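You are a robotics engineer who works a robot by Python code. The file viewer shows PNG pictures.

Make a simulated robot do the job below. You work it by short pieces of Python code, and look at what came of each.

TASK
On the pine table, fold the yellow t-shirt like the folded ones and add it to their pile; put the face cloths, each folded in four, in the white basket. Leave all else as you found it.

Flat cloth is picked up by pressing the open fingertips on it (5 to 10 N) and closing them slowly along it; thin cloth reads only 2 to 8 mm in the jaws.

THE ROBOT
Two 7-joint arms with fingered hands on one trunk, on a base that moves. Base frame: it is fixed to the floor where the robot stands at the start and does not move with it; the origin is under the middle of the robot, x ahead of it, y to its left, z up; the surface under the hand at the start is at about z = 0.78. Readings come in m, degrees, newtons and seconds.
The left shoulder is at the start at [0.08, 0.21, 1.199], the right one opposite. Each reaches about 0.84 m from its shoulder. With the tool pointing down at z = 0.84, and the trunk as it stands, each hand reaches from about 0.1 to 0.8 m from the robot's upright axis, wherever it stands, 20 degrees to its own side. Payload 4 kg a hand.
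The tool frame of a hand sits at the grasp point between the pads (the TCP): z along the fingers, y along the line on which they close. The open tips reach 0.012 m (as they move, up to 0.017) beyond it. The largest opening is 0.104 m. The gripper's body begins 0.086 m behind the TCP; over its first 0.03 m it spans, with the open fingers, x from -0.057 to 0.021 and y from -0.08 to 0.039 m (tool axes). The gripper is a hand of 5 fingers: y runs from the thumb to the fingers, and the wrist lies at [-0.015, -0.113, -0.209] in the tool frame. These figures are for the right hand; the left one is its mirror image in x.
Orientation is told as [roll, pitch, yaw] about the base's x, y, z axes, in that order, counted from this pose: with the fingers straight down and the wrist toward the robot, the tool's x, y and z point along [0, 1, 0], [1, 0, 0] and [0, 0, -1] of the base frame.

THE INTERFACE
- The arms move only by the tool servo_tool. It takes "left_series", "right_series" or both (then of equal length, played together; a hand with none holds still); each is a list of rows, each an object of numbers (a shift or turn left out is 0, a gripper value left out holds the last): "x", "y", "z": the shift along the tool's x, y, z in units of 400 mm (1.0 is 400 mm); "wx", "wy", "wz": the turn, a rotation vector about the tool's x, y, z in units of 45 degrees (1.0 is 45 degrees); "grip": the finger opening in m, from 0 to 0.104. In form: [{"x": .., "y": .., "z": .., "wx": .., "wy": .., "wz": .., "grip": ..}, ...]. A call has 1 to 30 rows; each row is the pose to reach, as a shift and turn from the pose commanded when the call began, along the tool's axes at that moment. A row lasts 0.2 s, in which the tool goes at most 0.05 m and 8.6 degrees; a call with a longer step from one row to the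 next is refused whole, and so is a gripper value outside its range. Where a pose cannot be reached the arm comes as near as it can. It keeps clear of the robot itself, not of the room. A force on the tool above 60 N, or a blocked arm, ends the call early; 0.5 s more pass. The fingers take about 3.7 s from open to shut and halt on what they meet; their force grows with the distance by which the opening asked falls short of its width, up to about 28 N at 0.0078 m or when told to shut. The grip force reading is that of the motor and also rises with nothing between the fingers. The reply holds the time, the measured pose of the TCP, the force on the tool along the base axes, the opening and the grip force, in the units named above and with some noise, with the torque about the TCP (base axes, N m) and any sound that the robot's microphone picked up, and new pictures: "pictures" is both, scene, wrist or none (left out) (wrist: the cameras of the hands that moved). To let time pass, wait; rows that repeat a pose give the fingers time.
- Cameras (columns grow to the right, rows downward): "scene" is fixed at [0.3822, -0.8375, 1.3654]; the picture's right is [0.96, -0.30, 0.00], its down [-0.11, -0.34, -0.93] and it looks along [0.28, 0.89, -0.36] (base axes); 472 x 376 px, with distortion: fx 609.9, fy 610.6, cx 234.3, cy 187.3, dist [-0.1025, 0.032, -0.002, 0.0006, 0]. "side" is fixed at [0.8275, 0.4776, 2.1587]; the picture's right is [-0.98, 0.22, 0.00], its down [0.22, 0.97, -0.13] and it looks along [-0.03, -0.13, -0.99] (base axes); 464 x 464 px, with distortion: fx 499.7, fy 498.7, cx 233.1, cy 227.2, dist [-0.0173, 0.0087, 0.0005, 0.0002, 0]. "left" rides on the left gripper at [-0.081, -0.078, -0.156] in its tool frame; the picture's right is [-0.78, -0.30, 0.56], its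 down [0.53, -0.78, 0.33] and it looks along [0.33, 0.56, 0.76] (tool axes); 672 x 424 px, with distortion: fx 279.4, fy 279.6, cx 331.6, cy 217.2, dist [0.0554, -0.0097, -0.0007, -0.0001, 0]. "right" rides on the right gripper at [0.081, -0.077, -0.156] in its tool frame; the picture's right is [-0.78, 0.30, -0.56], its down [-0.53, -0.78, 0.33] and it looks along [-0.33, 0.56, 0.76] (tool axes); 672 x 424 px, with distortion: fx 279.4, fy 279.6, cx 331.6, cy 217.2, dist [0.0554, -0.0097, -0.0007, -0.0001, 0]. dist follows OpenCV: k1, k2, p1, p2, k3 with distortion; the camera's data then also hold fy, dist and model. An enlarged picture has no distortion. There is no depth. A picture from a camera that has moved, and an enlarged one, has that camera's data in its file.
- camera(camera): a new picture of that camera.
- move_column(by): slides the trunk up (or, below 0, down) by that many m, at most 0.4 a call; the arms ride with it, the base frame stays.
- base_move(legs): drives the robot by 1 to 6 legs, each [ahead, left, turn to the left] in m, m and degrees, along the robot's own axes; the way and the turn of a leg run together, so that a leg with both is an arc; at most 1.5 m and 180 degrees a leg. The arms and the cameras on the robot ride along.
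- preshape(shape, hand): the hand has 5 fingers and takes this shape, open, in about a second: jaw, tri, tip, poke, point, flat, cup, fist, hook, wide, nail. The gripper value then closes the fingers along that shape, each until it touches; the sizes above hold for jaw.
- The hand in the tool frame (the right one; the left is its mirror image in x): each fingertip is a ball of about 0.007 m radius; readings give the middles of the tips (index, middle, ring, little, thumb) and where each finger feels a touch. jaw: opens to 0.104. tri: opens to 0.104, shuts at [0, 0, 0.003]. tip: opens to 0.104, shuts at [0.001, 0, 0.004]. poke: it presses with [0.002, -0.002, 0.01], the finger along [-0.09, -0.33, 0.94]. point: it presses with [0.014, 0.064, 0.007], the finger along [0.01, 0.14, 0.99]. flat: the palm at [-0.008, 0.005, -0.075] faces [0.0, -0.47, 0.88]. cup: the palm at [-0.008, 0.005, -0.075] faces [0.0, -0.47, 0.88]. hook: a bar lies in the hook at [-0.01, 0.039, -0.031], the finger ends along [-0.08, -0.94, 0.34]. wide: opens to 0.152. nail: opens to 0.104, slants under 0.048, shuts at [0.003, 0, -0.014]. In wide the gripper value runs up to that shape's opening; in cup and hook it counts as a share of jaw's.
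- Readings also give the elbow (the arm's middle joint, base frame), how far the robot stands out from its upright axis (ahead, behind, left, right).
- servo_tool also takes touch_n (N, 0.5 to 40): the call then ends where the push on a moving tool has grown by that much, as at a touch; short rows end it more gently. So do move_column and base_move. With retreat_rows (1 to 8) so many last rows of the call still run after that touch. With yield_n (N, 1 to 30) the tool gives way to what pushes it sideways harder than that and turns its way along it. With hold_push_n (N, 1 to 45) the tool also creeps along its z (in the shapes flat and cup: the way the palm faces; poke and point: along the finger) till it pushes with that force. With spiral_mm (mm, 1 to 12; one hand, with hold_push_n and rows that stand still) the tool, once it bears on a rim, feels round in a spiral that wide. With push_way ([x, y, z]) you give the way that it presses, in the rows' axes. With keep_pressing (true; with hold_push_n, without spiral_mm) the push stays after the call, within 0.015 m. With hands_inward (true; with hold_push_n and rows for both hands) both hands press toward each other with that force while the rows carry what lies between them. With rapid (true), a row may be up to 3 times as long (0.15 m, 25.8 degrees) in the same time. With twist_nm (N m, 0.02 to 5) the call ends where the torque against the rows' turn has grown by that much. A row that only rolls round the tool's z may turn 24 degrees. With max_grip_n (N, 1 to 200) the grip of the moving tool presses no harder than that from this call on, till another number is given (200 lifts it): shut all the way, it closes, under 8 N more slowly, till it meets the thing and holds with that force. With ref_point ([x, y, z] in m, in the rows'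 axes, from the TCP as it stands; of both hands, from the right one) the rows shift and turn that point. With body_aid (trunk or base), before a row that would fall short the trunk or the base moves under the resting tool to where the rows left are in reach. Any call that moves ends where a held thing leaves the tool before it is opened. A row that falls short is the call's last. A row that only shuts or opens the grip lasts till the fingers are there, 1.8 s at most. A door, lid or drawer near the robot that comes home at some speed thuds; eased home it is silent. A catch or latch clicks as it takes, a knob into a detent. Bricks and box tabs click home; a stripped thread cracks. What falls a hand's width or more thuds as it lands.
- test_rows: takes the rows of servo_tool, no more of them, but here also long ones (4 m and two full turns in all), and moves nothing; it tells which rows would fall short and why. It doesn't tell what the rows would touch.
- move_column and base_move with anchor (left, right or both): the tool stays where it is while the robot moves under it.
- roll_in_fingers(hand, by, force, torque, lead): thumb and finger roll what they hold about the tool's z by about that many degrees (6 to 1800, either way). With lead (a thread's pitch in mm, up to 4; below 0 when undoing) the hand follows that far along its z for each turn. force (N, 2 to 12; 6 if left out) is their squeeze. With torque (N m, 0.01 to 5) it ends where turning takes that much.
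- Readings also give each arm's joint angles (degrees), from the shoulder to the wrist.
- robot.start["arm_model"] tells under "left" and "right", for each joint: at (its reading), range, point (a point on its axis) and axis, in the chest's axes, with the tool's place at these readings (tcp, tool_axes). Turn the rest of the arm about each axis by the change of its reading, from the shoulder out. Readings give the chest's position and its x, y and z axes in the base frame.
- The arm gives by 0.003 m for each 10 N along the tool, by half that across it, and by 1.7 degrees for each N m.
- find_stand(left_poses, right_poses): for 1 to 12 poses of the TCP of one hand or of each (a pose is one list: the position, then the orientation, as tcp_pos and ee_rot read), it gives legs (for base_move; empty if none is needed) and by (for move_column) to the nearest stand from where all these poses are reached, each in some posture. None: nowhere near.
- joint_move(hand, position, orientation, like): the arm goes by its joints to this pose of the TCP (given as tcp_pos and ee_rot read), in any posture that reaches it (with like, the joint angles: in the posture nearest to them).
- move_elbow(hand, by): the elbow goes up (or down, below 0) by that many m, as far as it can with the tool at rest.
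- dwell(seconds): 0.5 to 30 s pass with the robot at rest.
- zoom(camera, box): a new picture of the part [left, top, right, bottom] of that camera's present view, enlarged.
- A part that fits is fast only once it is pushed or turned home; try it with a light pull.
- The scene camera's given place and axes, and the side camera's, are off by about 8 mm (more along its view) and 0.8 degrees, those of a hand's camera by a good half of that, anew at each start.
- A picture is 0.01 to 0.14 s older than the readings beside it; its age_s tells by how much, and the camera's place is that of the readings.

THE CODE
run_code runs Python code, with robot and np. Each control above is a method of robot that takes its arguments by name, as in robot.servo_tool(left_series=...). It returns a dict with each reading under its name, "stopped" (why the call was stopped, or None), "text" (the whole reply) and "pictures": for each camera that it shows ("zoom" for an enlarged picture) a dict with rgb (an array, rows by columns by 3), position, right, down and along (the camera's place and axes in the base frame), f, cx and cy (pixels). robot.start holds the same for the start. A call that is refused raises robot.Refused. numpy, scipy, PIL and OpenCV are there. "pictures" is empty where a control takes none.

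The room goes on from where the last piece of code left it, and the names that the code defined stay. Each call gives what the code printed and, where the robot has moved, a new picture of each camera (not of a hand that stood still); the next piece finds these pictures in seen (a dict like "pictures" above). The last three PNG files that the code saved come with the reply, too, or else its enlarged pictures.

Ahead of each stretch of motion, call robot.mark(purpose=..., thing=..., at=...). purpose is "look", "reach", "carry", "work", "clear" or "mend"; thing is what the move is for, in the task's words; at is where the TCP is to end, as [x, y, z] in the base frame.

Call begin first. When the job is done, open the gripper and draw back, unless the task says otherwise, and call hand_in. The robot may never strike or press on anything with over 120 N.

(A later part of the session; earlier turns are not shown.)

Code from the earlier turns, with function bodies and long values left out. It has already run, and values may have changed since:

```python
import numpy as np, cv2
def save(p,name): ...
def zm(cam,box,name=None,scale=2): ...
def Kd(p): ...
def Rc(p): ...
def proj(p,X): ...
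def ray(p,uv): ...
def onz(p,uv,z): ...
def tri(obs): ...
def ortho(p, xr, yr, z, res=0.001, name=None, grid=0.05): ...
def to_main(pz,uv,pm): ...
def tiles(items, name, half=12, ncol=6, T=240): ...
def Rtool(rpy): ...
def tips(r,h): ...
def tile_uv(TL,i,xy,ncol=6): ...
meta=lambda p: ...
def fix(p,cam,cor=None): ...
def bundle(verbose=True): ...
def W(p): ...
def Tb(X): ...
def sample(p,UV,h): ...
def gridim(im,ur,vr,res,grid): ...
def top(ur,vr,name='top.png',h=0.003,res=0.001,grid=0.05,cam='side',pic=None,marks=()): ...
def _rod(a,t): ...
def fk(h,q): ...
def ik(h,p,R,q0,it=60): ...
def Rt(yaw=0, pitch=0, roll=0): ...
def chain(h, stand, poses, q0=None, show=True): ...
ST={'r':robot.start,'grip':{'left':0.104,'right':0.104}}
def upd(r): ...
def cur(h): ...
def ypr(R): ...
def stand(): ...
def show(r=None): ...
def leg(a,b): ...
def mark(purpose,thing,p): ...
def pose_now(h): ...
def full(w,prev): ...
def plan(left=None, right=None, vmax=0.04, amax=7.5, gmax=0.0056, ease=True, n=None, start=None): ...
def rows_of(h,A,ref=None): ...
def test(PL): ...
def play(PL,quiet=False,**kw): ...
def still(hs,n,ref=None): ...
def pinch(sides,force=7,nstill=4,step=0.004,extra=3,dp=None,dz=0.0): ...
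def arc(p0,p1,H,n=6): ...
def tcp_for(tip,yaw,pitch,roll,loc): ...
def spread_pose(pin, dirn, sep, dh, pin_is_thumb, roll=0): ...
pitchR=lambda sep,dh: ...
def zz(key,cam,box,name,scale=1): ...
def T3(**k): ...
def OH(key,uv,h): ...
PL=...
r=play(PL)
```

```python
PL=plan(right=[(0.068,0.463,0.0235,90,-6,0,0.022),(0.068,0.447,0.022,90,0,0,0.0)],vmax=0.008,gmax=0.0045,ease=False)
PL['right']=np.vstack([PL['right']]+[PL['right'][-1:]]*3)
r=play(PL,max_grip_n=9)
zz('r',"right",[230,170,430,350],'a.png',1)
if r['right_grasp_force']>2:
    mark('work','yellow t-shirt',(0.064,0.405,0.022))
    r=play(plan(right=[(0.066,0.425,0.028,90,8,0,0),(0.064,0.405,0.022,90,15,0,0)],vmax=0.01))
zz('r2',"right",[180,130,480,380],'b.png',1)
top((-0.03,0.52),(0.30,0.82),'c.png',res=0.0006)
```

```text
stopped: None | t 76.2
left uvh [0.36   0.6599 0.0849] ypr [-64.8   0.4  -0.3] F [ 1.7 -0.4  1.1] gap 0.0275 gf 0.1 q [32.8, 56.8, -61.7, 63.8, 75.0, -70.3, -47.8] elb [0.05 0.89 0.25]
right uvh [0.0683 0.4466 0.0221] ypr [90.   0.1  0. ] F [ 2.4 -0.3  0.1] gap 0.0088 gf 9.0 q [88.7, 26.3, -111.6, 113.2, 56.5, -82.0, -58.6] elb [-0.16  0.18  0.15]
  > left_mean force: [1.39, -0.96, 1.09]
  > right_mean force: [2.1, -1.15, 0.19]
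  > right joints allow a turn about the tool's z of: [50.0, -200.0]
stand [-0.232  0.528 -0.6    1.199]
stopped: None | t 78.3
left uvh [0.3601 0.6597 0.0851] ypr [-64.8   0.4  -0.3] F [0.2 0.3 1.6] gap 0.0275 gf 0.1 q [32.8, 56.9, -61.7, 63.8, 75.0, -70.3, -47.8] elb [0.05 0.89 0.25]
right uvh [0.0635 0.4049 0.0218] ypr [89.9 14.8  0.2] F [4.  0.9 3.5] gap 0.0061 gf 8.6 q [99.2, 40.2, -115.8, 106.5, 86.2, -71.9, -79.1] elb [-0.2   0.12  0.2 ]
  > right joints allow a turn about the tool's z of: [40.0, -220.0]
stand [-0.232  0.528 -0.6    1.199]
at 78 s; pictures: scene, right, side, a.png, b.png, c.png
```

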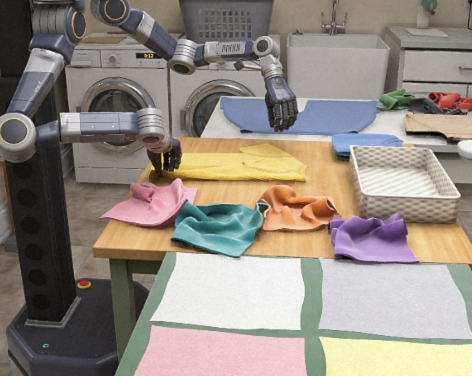

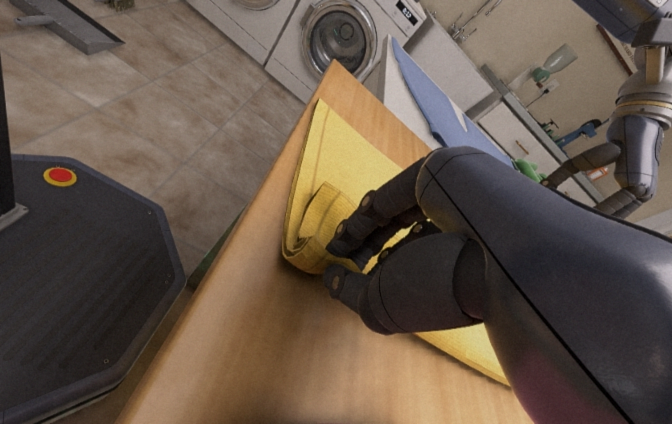

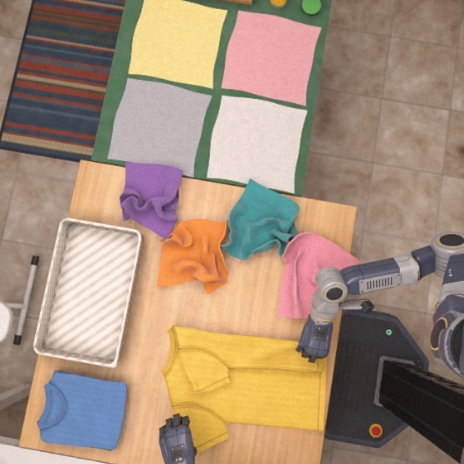

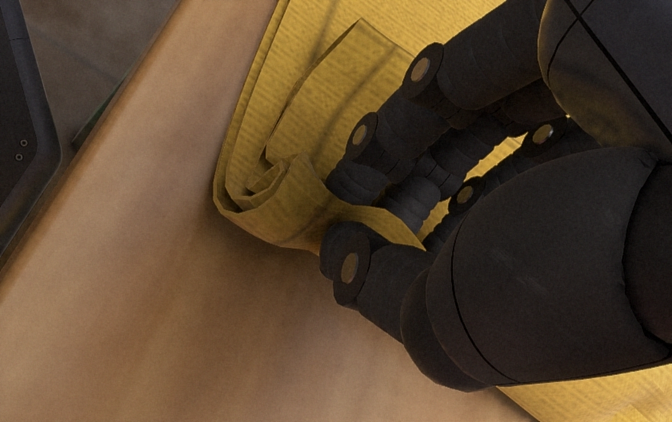

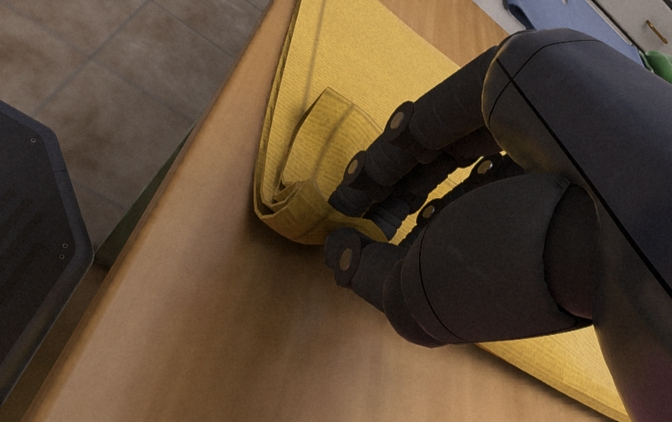

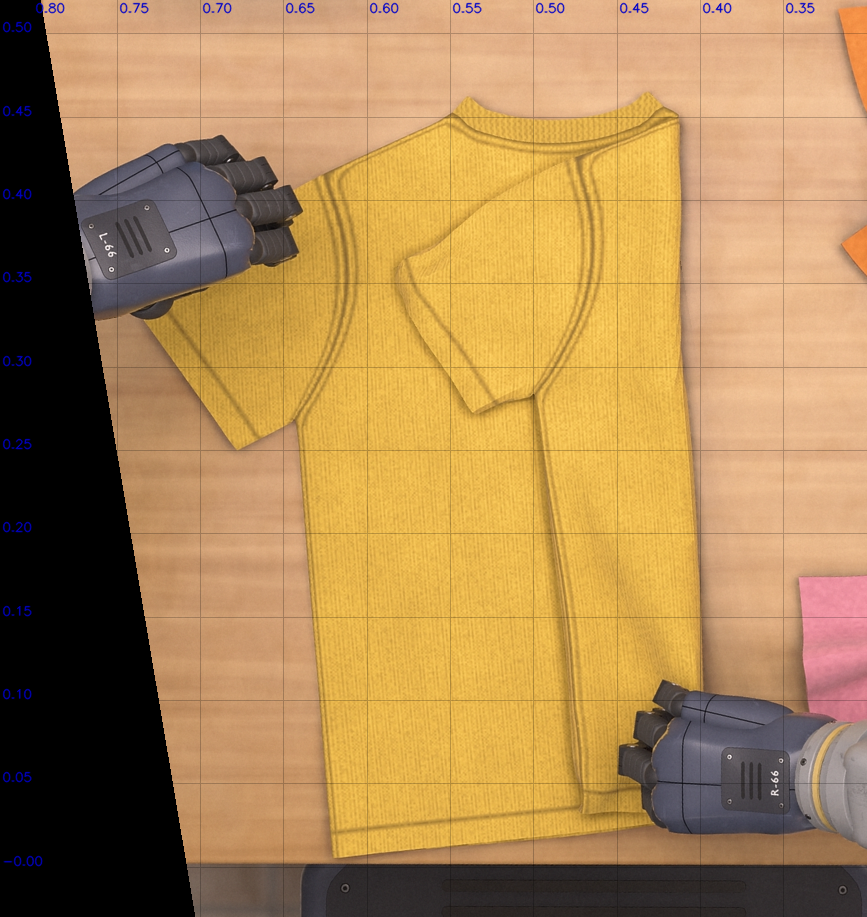

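```python
r=play(plan(right=[(0.064,0.388,0.026,88,10,0,0.03)],vmax=0.006,gmax=0.005,ease=False))
print(Tb(tips(r,'right')).round(4).tolist())
zz('r2',"right",[230,150,430,350],'b.png',2)
zz('s','scene',[135,140,215,195],'c.png',1);
```

```text
stopped: None | t 80.2
left uvh [0.3599 0.6596 0.085 ] ypr [-64.8   0.4  -0.3] F [ 1.1 -1.   0.9] gap 0.0275 gf 0.1 q [32.8, 56.9, -61.7, 63.8, 75.0, -70.3, -47.8] elb [0.05 0.89 0.25]
right uvh [0.0643 0.3878 0.0258] ypr [87.9 10.   0. ] F [ 0.8 -1.4 -0.3] gap 0.0317 gf 0.1 q [95.9, 47.6, -116.7, 109.7, 86.2, -66.1, -73.6] elb [-0.19  0.1   0.22]
  > right joints allow a turn about the tool's z of: [40.0, -220.0]
stand [-0.232  0.528 -0.6    1.199]
[[0.0594, 0.4104, 0.0261], [0.0765, 0.4095, 0.0267], [0.0914, 0.4083, 0.029], [0.1075, 0.4083, 0.0421], [0.0638, 0.366, 0.0196]]
at 80 s; pictures: scene, right, side, b.png, c.png
```

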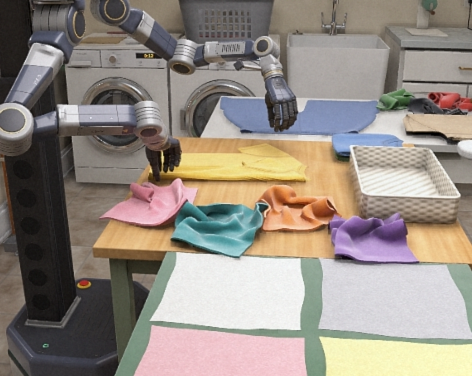

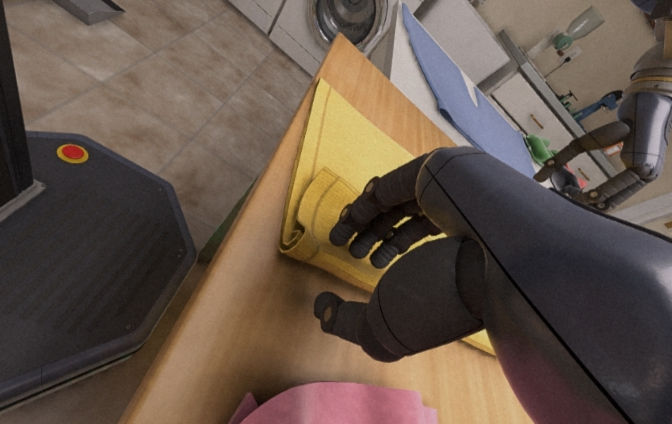

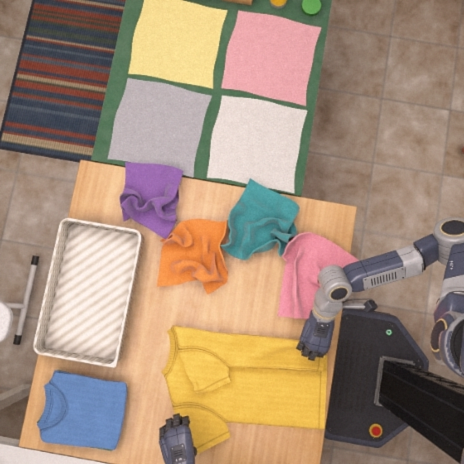

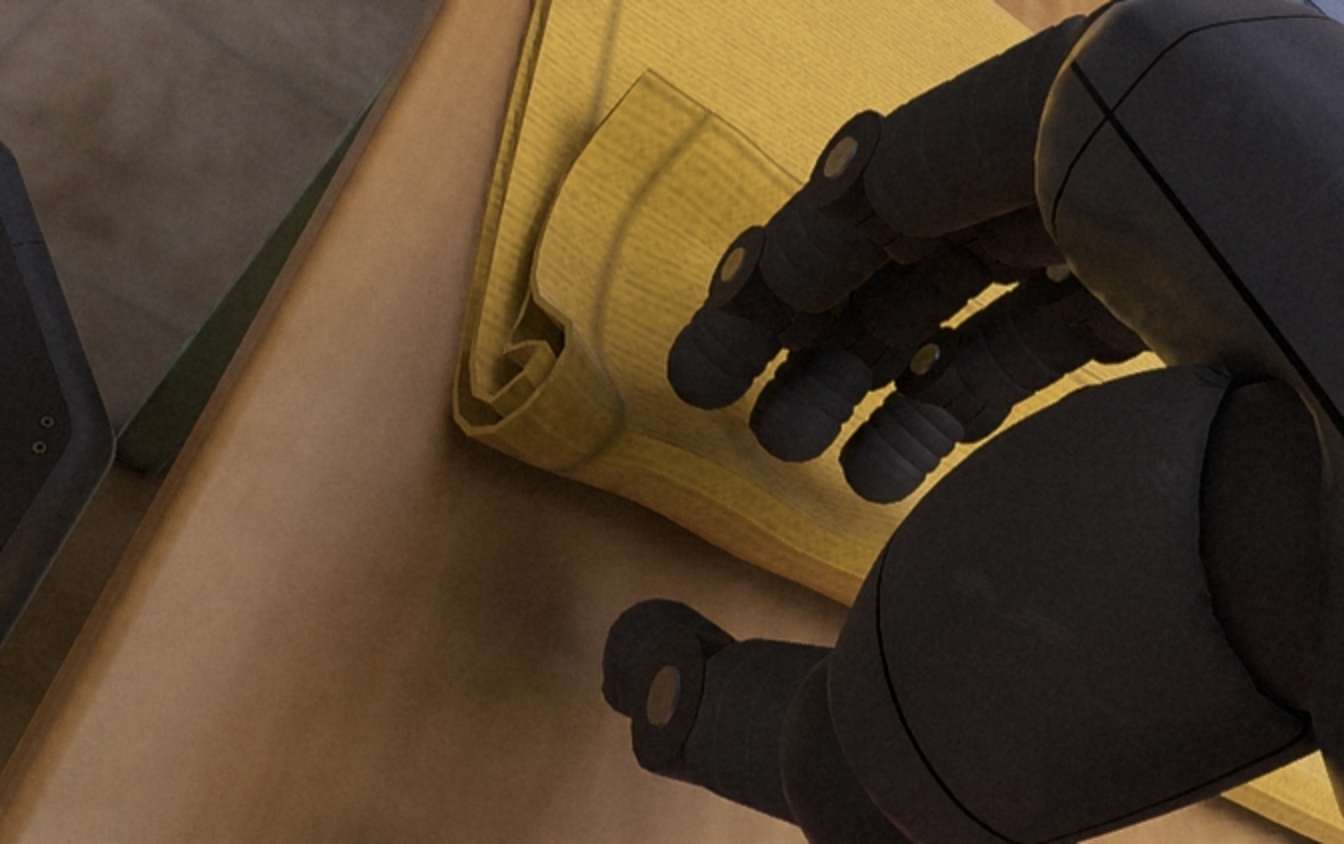

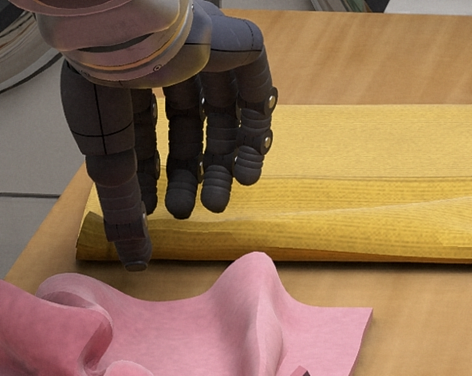

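```python
fz=(-0.003,0.0225,0.004)
tR=lambda v,h: tcp_for((0.215,v,h),90,-8,4,fz)+(0.03,)
PL=plan(right=[(0.075,0.40,0.06,88,5,0,0.03),(0.19,0.465,0.055,90,-6,3,0.03),tR(0.497,0.028),tR(0.493,0.0138)],
        left=[(0.31,0.645,0.08,-68,3,0,0.02),(0.23,0.618,0.05,-75,8,-3,0.005),(0.212,0.614,0.03,-78,10,-4,0.0),(0.212,0.614,0.017,-78,10,-4,0.0)],vmax=0.03)
test(PL)
mark('mend','yellow t-shirt',tR(0.448,0.0138))
r=play(PL,quiet=True)
r=play(still(['left'],4),hold_push_n=7,keep_pressing=True)
for h in('left','right'): print(Tb(tips(r,h)).round(4).tolist())
zz('r2',"right",[180,130,480,380],'b.png',1)
top((-0.03,0.52),(0.30,0.82),'c.png',res=0.0008)
```

```text
rows 10 | every row is in reach
left fingertips at the last pose, as now bent (base frame): [[0.847, 0.792, 0.797], [0.863, 0.789, 0.795], [0.88, 0.787, 0.798], [0.896, 0.783, 0.81], [0.86, 0.833, 0.79]]
right fingertips at the last pose, as now bent (base frame): [[0.805, 0.703, 0.795], [0.82, 0.696, 0.795], [0.835, 0.69, 0.797], [0.852, 0.687, 0.807], [0.794, 0.659, 0.803]]
stopped: None | t 83.8
left uvh [0.2118 0.6135 0.0131] ypr [-78.   10.1  -3.8] F [0.6 0.7 9.1] gap 0.0 gf 9.8 q [53.5, 32.9, -74.4, 84.1, 74.4, -72.1, -62.5] elb [-0.07  0.88  0.16]
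right uvh [0.211  0.4721 0.0218] ypr [90.2 -7.7  3.9] F [ 1.9 -1.   0.2] gap 0.0318 gf 0.1 q [34.8, 54.5, -86.1, 80.8, 78.5, -70.0, -48.2] elb [0.04 0.16 0.24]
  > left_mean force: [1.41, -0.66, 4.51]
  > left_still pressing with: 7
  > right_mean force: [1.41, -1.66, 0.22]
  > left joints allow a turn about the tool's z of: [140.0, -160.0]
stand [-0.232  0.528 -0.6    1.199]
[[0.2073, 0.6074, 0.0096], [0.2238, 0.6135, 0.009], [0.2392, 0.619, 0.0112], [0.2529, 0.6222, 0.0223], [0.2121, 0.6159, 0.011]]
[[0.205, 0.4936, 0.0157], [0.2221, 0.4934, 0.0152], [0.2372, 0.4934, 0.0165], [0.2541, 0.4978, 0.0277], [0.2118, 0.4493, 0.0219]]
at 84 s; pictures: scene, right, left, side, b.png, c.png
```

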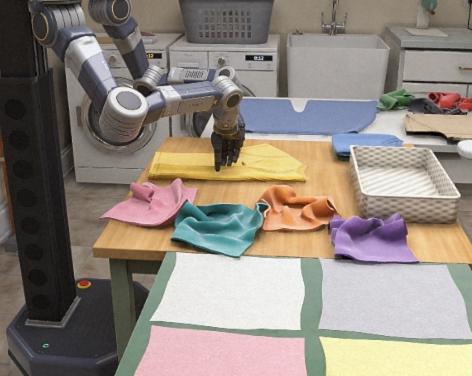

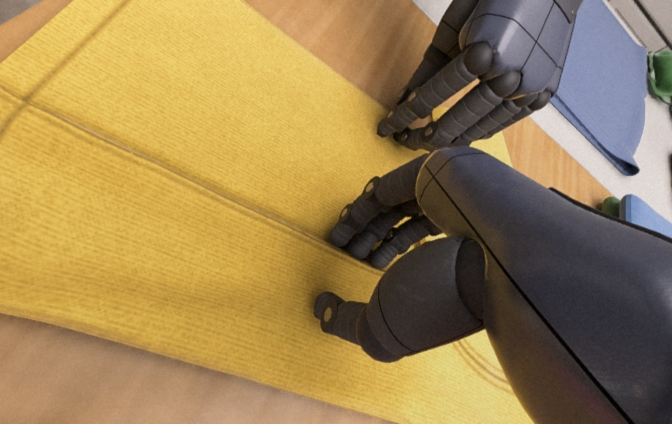

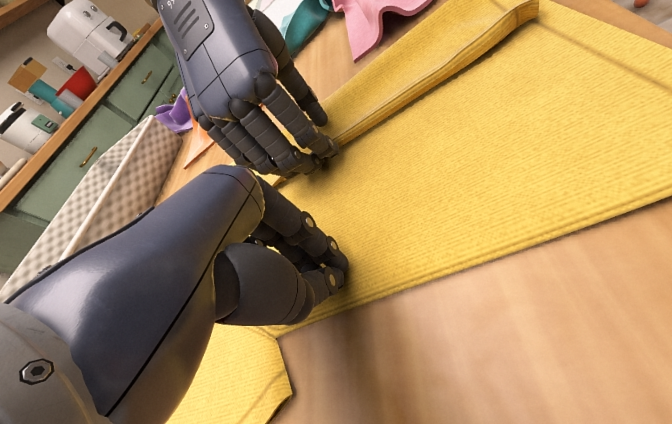

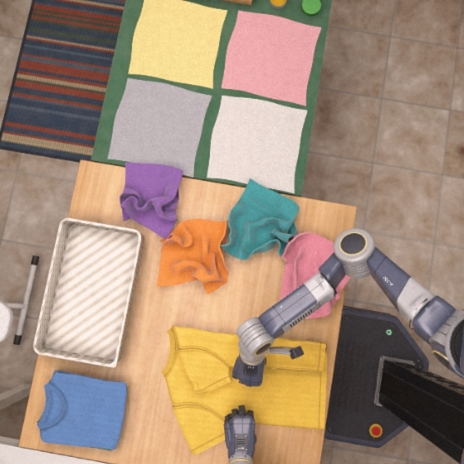

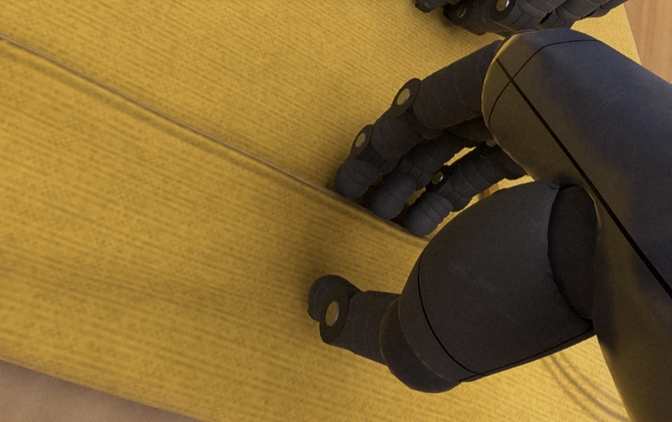

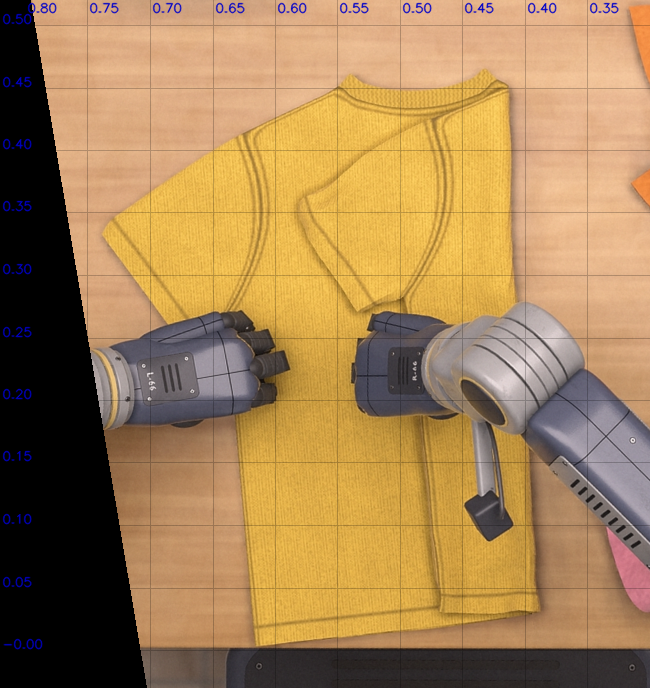

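```python
p=pose_now('right')
PL=plan(right=[(p[0],p[1]-0.003,p[2]-0.003),(p[0]+0.002,p[1]-0.035,p[2]-0.003)],vmax=0.007)
r=play(PL)
print(Tb(tips(r,'right')).round(4).tolist())
top((-0.03,0.52),(0.30,0.82),'c.png',res=0.0008)
```

```text
stopped: None | t 86.1
left uvh [0.2117 0.6135 0.0131] ypr [-78.1  10.   -3.8] F [ 0.9 -0.9  6.7] gap 0.0 gf 10.1 q [53.5, 32.9, -74.4, 84.1, 74.4, -72.2, -62.5] elb [-0.07  0.88  0.16]
right uvh [0.2136 0.4373 0.0189] ypr [90.2 -7.6  3.9] F [1.6 1.  0.5] gap 0.0317 gf 0.1 q [40.3, 54.8, -87.3, 80.9, 80.3, -71.2, -53.2] elb [0.02 0.14 0.24]
  > left_still pressing with: 7
  > right joints allow a turn about the tool's z of: [140.0, -130.0]
stand [-0.232  0.528 -0.6    1.199]
[[0.2076, 0.4587, 0.0128], [0.2246, 0.458, 0.0119], [0.2398, 0.4586, 0.0137], [0.2567, 0.4629, 0.0249], [0.2144, 0.4145, 0.019]]
at 86 s; pictures: scene, right, side, c.png
```

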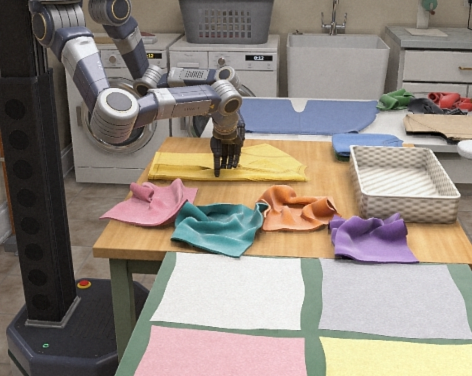

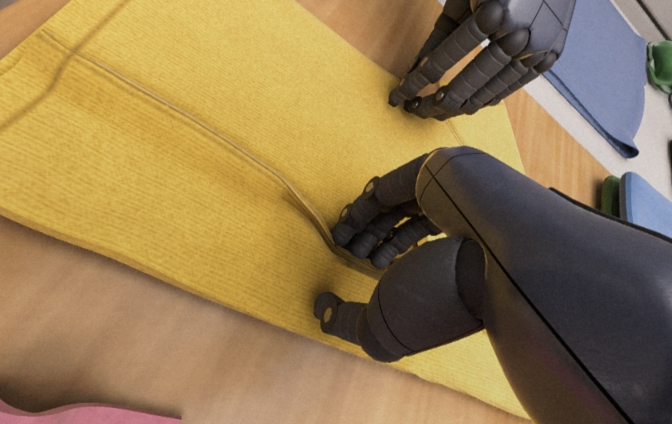

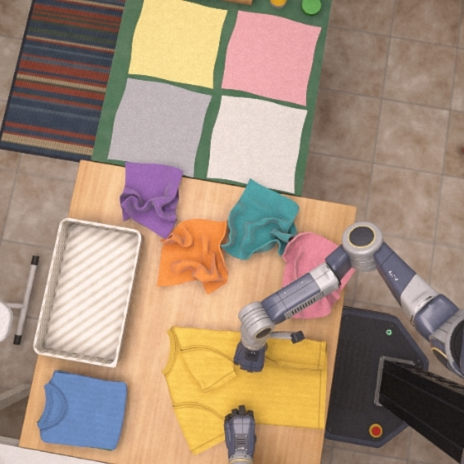

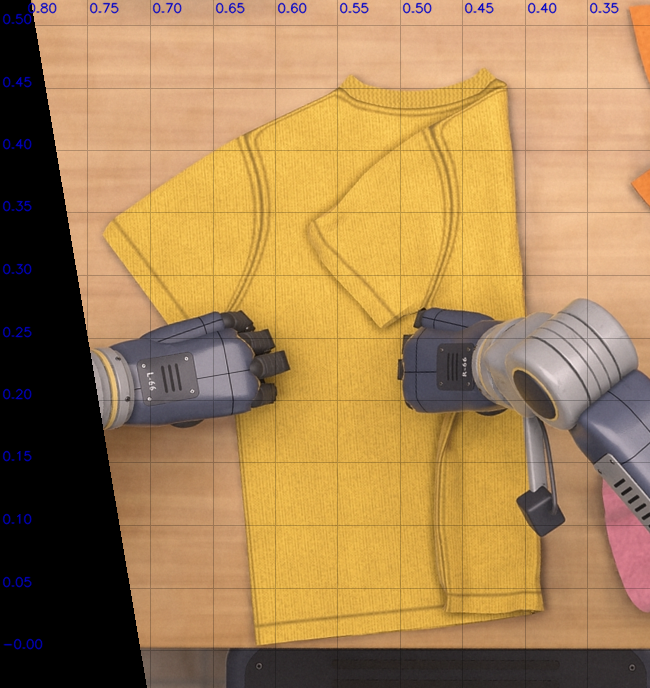

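```python
tR2=lambda u,v,h: tcp_for((u,v,h),92,-8,4,fz)+(0.03,)
PL=plan(right=[tR2(0.205,0.468,0.02),tR2(0.15,0.484,0.034),tR2(0.085,0.484,0.024),tR2(0.07,0.474,0.012)],vmax=0.025)
r=play(PL,quiet=True)
r=play(plan(right=[tR2(0.072,0.437,0.0115)],vmax=0.008))
print(Tb(tips(r,'right')).round(4).tolist())
top((-0.03,0.52),(0.30,0.82),'c.png',res=0.0007)
```

```text
stopped: None | t 90.2
left uvh [0.2118 0.6133 0.0129] ypr [-78.1  10.   -3.8] F [ 1.5 -0.5  6.4] gap 0.0 gf 10.1 q [53.4, 33.0, -74.3, 84.0, 74.4, -72.1, -62.5] elb [-0.07  0.88  0.16]
right uvh [0.0702 0.4146 0.0183] ypr [92.2 -8.1  4.4] F [1.8 1.4 0.5] gap 0.0286 gf 0.0 q [67.6, 51.0, -109.9, 110.5, 70.0, -69.8, -44.5] elb [-0.08  0.09  0.23]
  > left_still pressing with: 7
  > right joints allow a turn about the tool's z of: [130.0, -180.0]
stand [-0.232  0.528 -0.6    1.198]
[[0.0634, 0.4358, 0.0121], [0.0801, 0.4367, 0.0118], [0.0962, 0.438, 0.0127], [0.1125, 0.4418, 0.0237], [0.0708, 0.3923, 0.0189]]
at 90 s; pictures: scene, right, side, c.png
```

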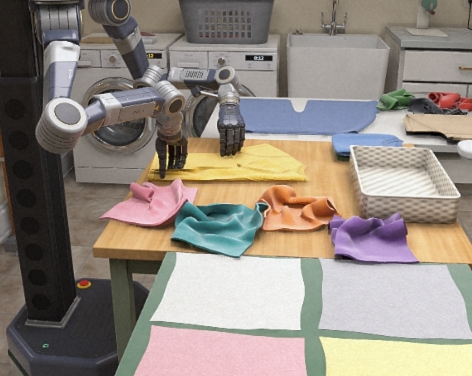

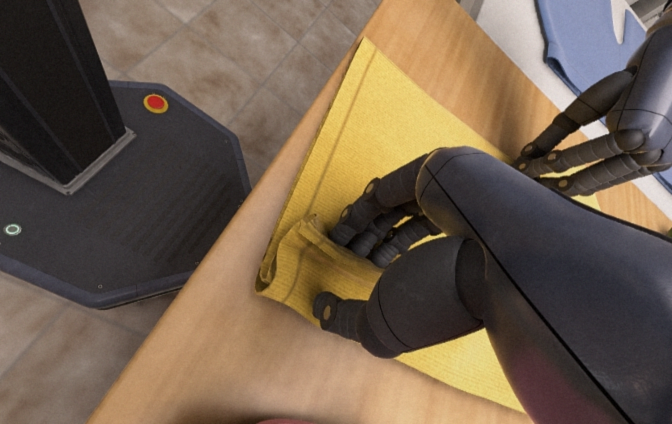

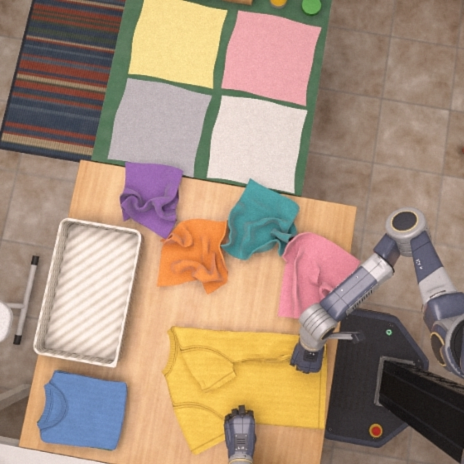

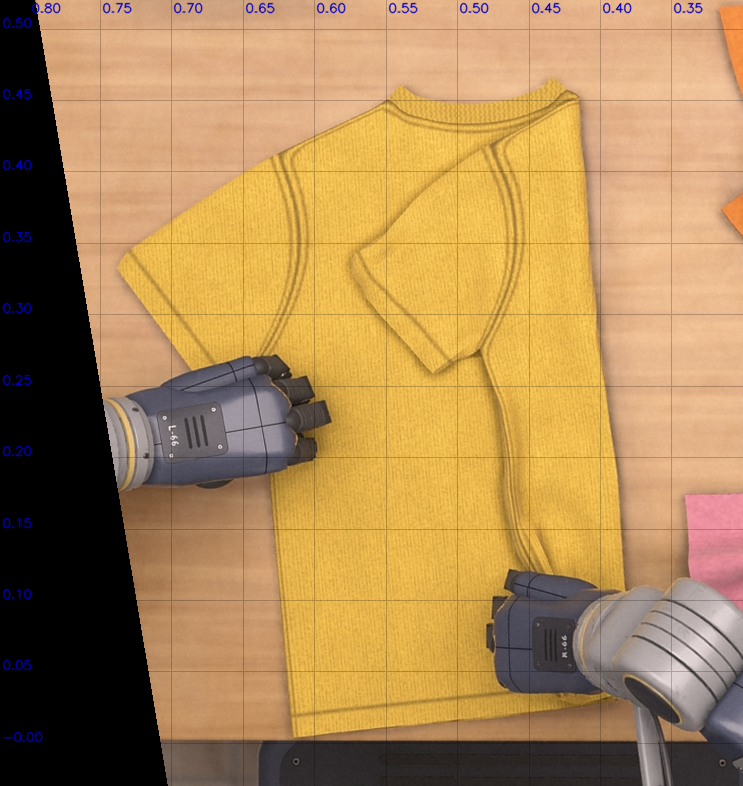

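```python
PL=plan(right=[(0.068,0.44,0.03,94,-6,3,0.03),(0.05,0.52,0.06,115,-2,0,0.03),(0.031,0.592,0.045,137,2,0,0.03),(0.0293,0.5987,0.024,140,2,0,0.03)],
        left=[(0.216,0.617,0.035,-80,9,-3,0.008),(0.28,0.675,0.06,-88,6,0,0.022),(0.328,0.706,0.045,-94,4,0,0.03),(0.3316,0.709,0.024,-95,4,0,0.03)],vmax=0.03)
test(PL)
chain('right',stand(),[(0.03,0.6,0.014,140,2),(0.04,0.526,0.025,60,0)],q0=ST['r']['right_joint angles'])
mark('reach','yellow t-shirt',(0.3316,0.709,0.014))
r=play(PL)
for h in('left','right'): print(Tb(tips(r,h)).round(4).tolist())
top((0.26,0.42),(0.62,0.78),'a.png',res=0.0003,cam='left',h=0.003,grid=0.025,marks=Tb(tips(r,'left')))
top((-0.04,0.12),(0.52,0.68),'b.png',res=0.0003,cam='right',h=0.003,grid=0.025,marks=Tb(tips(r,'right')))
top((-0.03,0.52),(0.30,0.82),'c.png',res=0.0007)
```

```text
rows 11 | every row is in reach
left fingertips at the last pose, as now bent (base frame): [[0.995, 0.852, 0.796], [1.012, 0.848, 0.798], [1.027, 0.842, 0.801], [1.04, 0.834, 0.813], [1.005, 0.856, 0.799]]
right fingertips at the last pose, as now bent (base frame): [[0.666, 0.884, 0.8], [0.681, 0.893, 0.802], [0.695, 0.9, 0.805], [0.709, 0.908, 0.817], [0.692, 0.847, 0.8]]
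right (0.03, 0.6, 0.014, 140, 2) err 0.000 margin 40 [ 13.  47. -88.  86.  84. -75. -74.] elb [0.05 0.24 0.21] wr [0.13 0.53 0.22]
right (0.04, 0.526, 0.025, 60, 0) err 0.000 margin 21 [  53.   48. -126.  121.   21.  -55.   27.] elb [-0.03  0.12  0.23] wr [-0.    0.42  0.23]
stopped: None | t 92.8
left uvh [0.3316 0.7098 0.0211] ypr [-94.6   3.9  -0.2] F [0.6 0.1 1.2] gap 0.0298 gf 0.1 q [30.2, 57.6, -60.7, 41.3, 89.0, -83.8, -94.2] elb [0.06 0.88 0.25]
right uvh [0.0293 0.5986 0.024 ] ypr [140.3   1.5   0. ] F [2.7 0.9 1.9] gap 0.0286 gf 0.1 q [15.1, 48.9, -90.6, 89.6, 84.8, -74.4, -70.8] elb [0.06 0.24 0.22]
  > left joints allow a turn about the tool's z of: [30.0, -240.0]
  > right joints allow a turn about the tool's z of: [300.0, -140.0]
stand [-0.232  0.528 -0.6    1.199]
[[0.3247, 0.6879, 0.0184], [0.3407, 0.6873, 0.0186], [0.3571, 0.6855, 0.022], [0.3734, 0.6841, 0.0343], [0.3329, 0.7322, 0.0169]]
[[0.0086, 0.6084, 0.021], [0.019, 0.6214, 0.0221], [0.0297, 0.6332, 0.0256], [0.0378, 0.6468, 0.0368], [0.0462, 0.5844, 0.0208]]
at 93 s; pictures: scene, right, left, side, a.png, b.png, c.png
```

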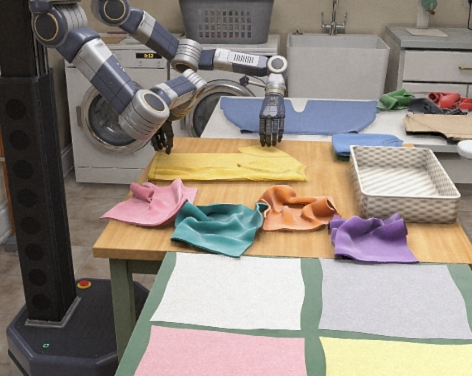

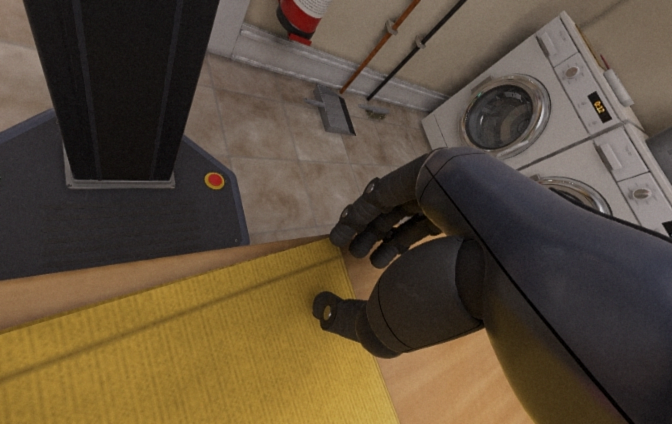

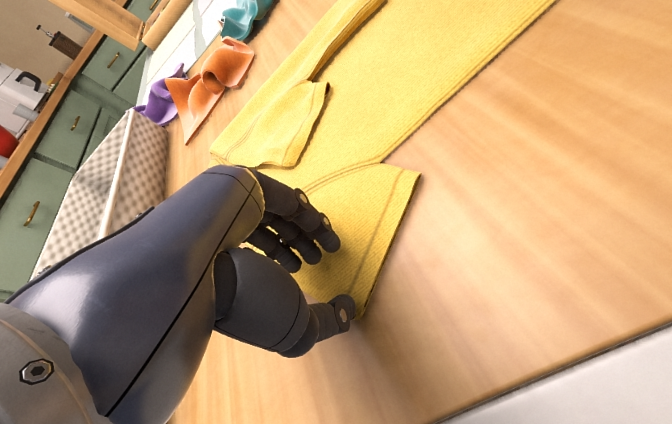

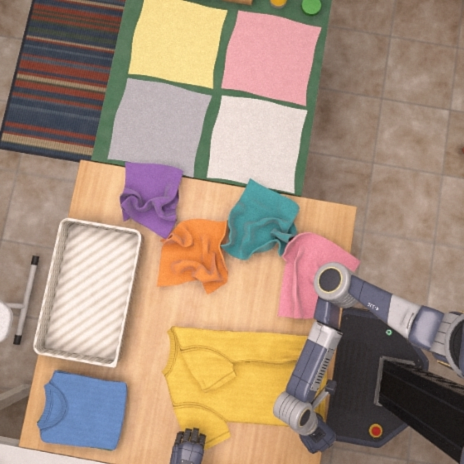

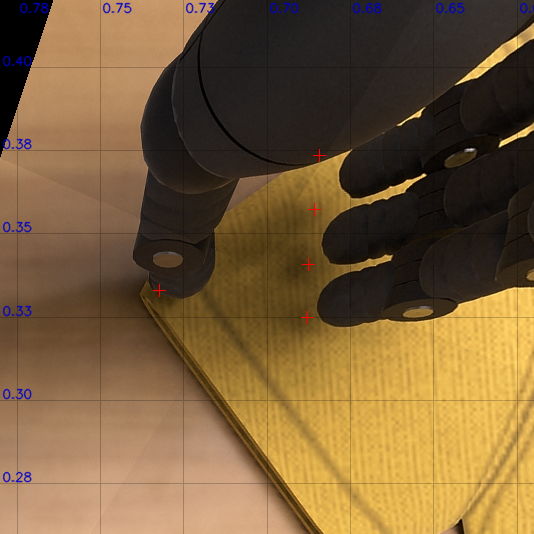

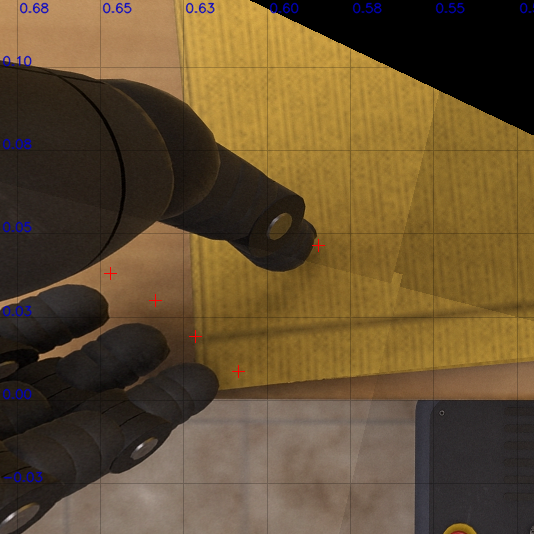

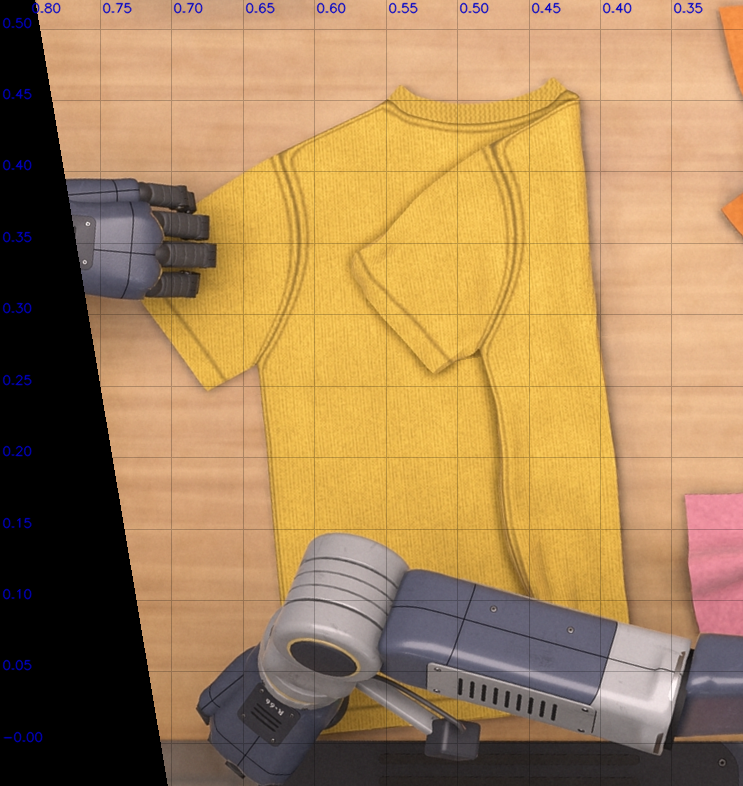

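```python
def pinch(sides,force=8,nstill=3,step=0.004,extra=3,dp=None,dz=0.0015,gn=12):
    PL={}; g0=max(ST['grip'][h] for h in sides); n=int(np.ceil(g0/step))
    for h,s in sides.items():
        p=pose_now(h); y=Rt(*p[3:6])[:,1].copy(); y[2]=0; y/=np.linalg.norm(y); A=[p.copy() for _ in range(nstill)]; g=p[6]
        for i in range(1,n+1):
            q=p.copy(); q[6]=g*(1-i/n); q[:3]+=s*y*min(g-q[6],g-0.004)/2
            q[4]+=(dp or {}).get(h,0)*(i/n)**1.5; q[2]-=dz*i/n; A.append(q)
        A+=[A[-1].copy() for _ in range(extra)]; PL[h]=np.array(A)
    return play(PL,hold_push_n=force,max_grip_n=gn)
mark('work','yellow t-shirt',(0.331,0.696,0.012))
r=play(plan(right=[(0.0312,0.6005,0.0155,140,1,0)],left=[(0.3316,0.7085,0.0155,-95,4,0)],vmax=0.008,ease=False),quiet=True)
r=pinch({'right':-1,'left':1},dp={'left':8,'right':0})
for h in('left','right'): print(r[h+'_fingertips'])
zm('right',[260,190,420,330],'a.png',1);zm('left',[260,190,420,330],'b.png',1);
top((-0.03,0.52),(0.30,0.82),'c.png',res=0.0007)
```

```text
stopped: None | t 96.9
left uvh [0.3303 0.6954 0.0111] ypr [-95.5  11.9   0. ] F [0.5 1.5 7.7] gap 0.0077 gf 12.1 q [27.3, 57.0, -58.0, 32.6, 95.7, -85.0, -102.7] elb [0.06 0.87 0.25]
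right uvh [0.0394 0.5933 0.0112] ypr [1.397e+02 1.900e+00 1.000e-01] F [1.1 1.5 8.3] gap 0.0118 gf 12.1 q [16.2, 48.6, -91.3, 86.7, 85.9, -73.7, -74.2] elb [0.06 0.24 0.22]
  > left_mean force: [1.61, 1.44, 7.55]
  > right_mean force: [1.06, 1.25, 8.33]
  > left joints allow a turn about the tool's z of: [20.0, -230.0]
  > right joints allow a turn about the tool's z of: [300.0, -140.0]
stand [-0.232  0.528 -0.6    1.198]
[[-0.0052, 0.0111, 0.0033], [0.0107, 0.0074, 0.0035], [0.0267, 0.0055, -0.0005], [0.042, 0.0079, -0.0123], [-0.001, -0.0036, 0.0]]
[[0.0054, 0.0103, 0.0032], [-0.0107, 0.0129, 0.0028], [-0.0268, 0.0092, 0.0], [-0.0428, 0.0105, -0.0116], [0.0007, -0.003, 0.0003]]
at 97 s; pictures: scene, right, left, side, a.png, b.png, c.png
```

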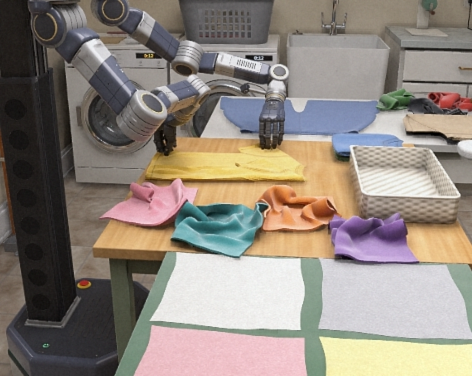

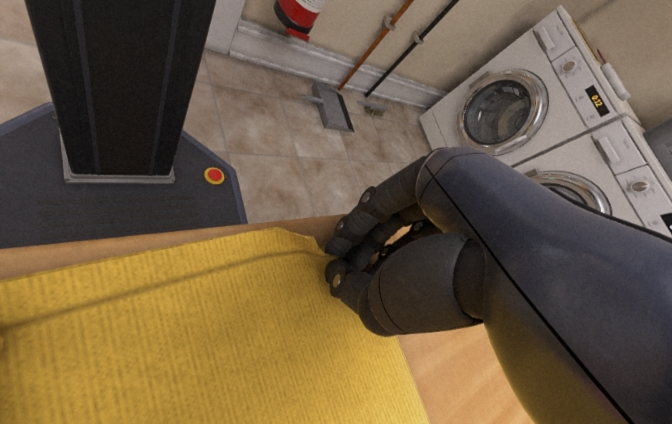

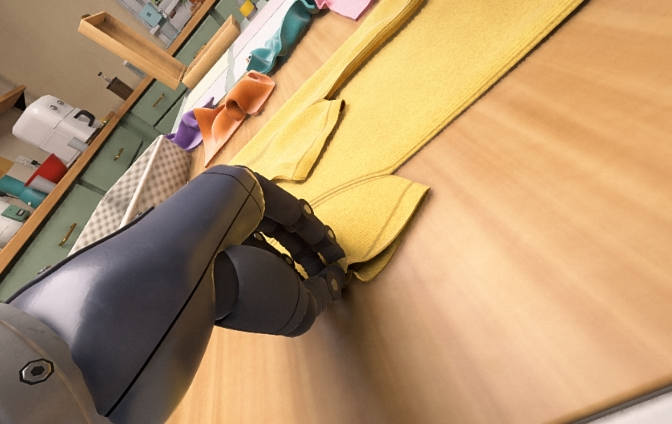

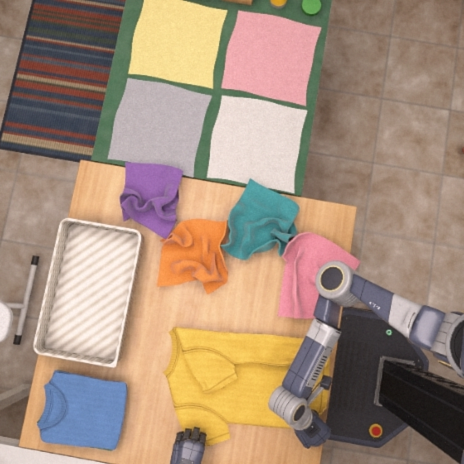

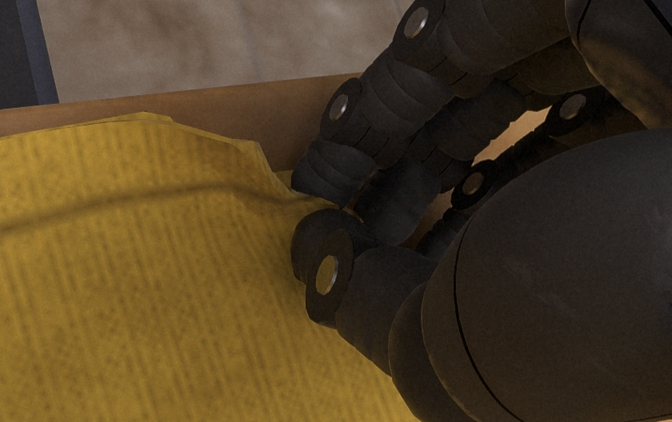

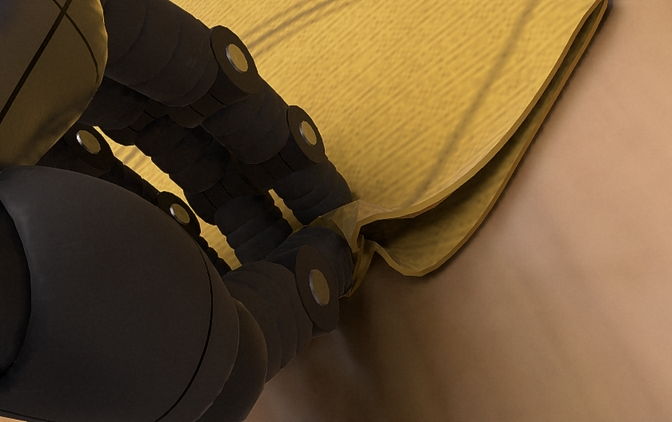

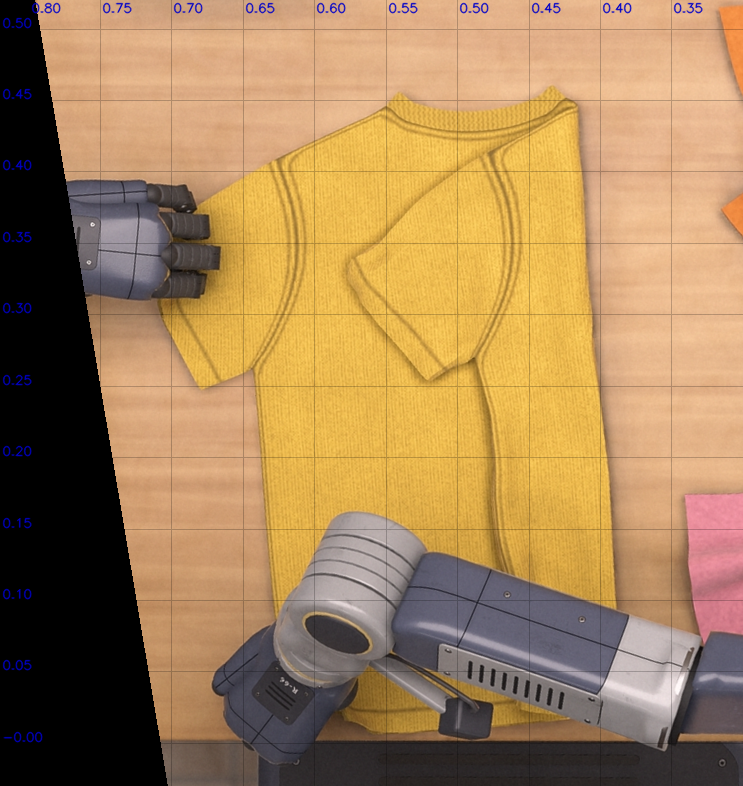

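```python
pl=pose_now('left');pr=pose_now('right')
aL=arc(pl,(0.348,0.478,0.03,-75,-8,0,0),0.088,n=8); aR=arc(pr,(0.040,0.522,0.026,62,0,0,0),0.028,n=8)
PL=plan(left=aL[:3],right=aR[:3],vmax=0.018,amax=5)
mark('work','yellow t-shirt',aL[-1])
r=play(PL)
zm('right',[230,170,450,350],'a.png',1);zm('scene',[125,105,325,205],'c.png',2);
```

```text
stopped: None | t 99.3
left uvh [0.3364 0.6234 0.0956] ypr [-87.7   4.7   0. ] F [ 0.5 -0.1  1. ] gap 0.0077 gf 11.9 q [27.6, 59.6, -60.9, 57.6, 87.9, -78.8, -69.8] elb [0.07 0.87 0.26]
right uvh [0.041  0.5694 0.0398] ypr [110.6   1.   -0.2] F [ 3.  -0.5  0. ] gap 0.0085 gf 12.1 q [35.8, 44.4, -98.8, 105.8, 68.9, -66.1, -43.7] elb [0.01 0.18 0.21]
  > left joints allow a turn about the tool's z of: [60.0, -230.0]
  > right joints allow a turn about the tool's z of: [270.0, -170.0]
stand [-0.232  0.528 -0.6    1.199]
at 100 s; pictures: scene, right, left, side, a.png, c.png
```

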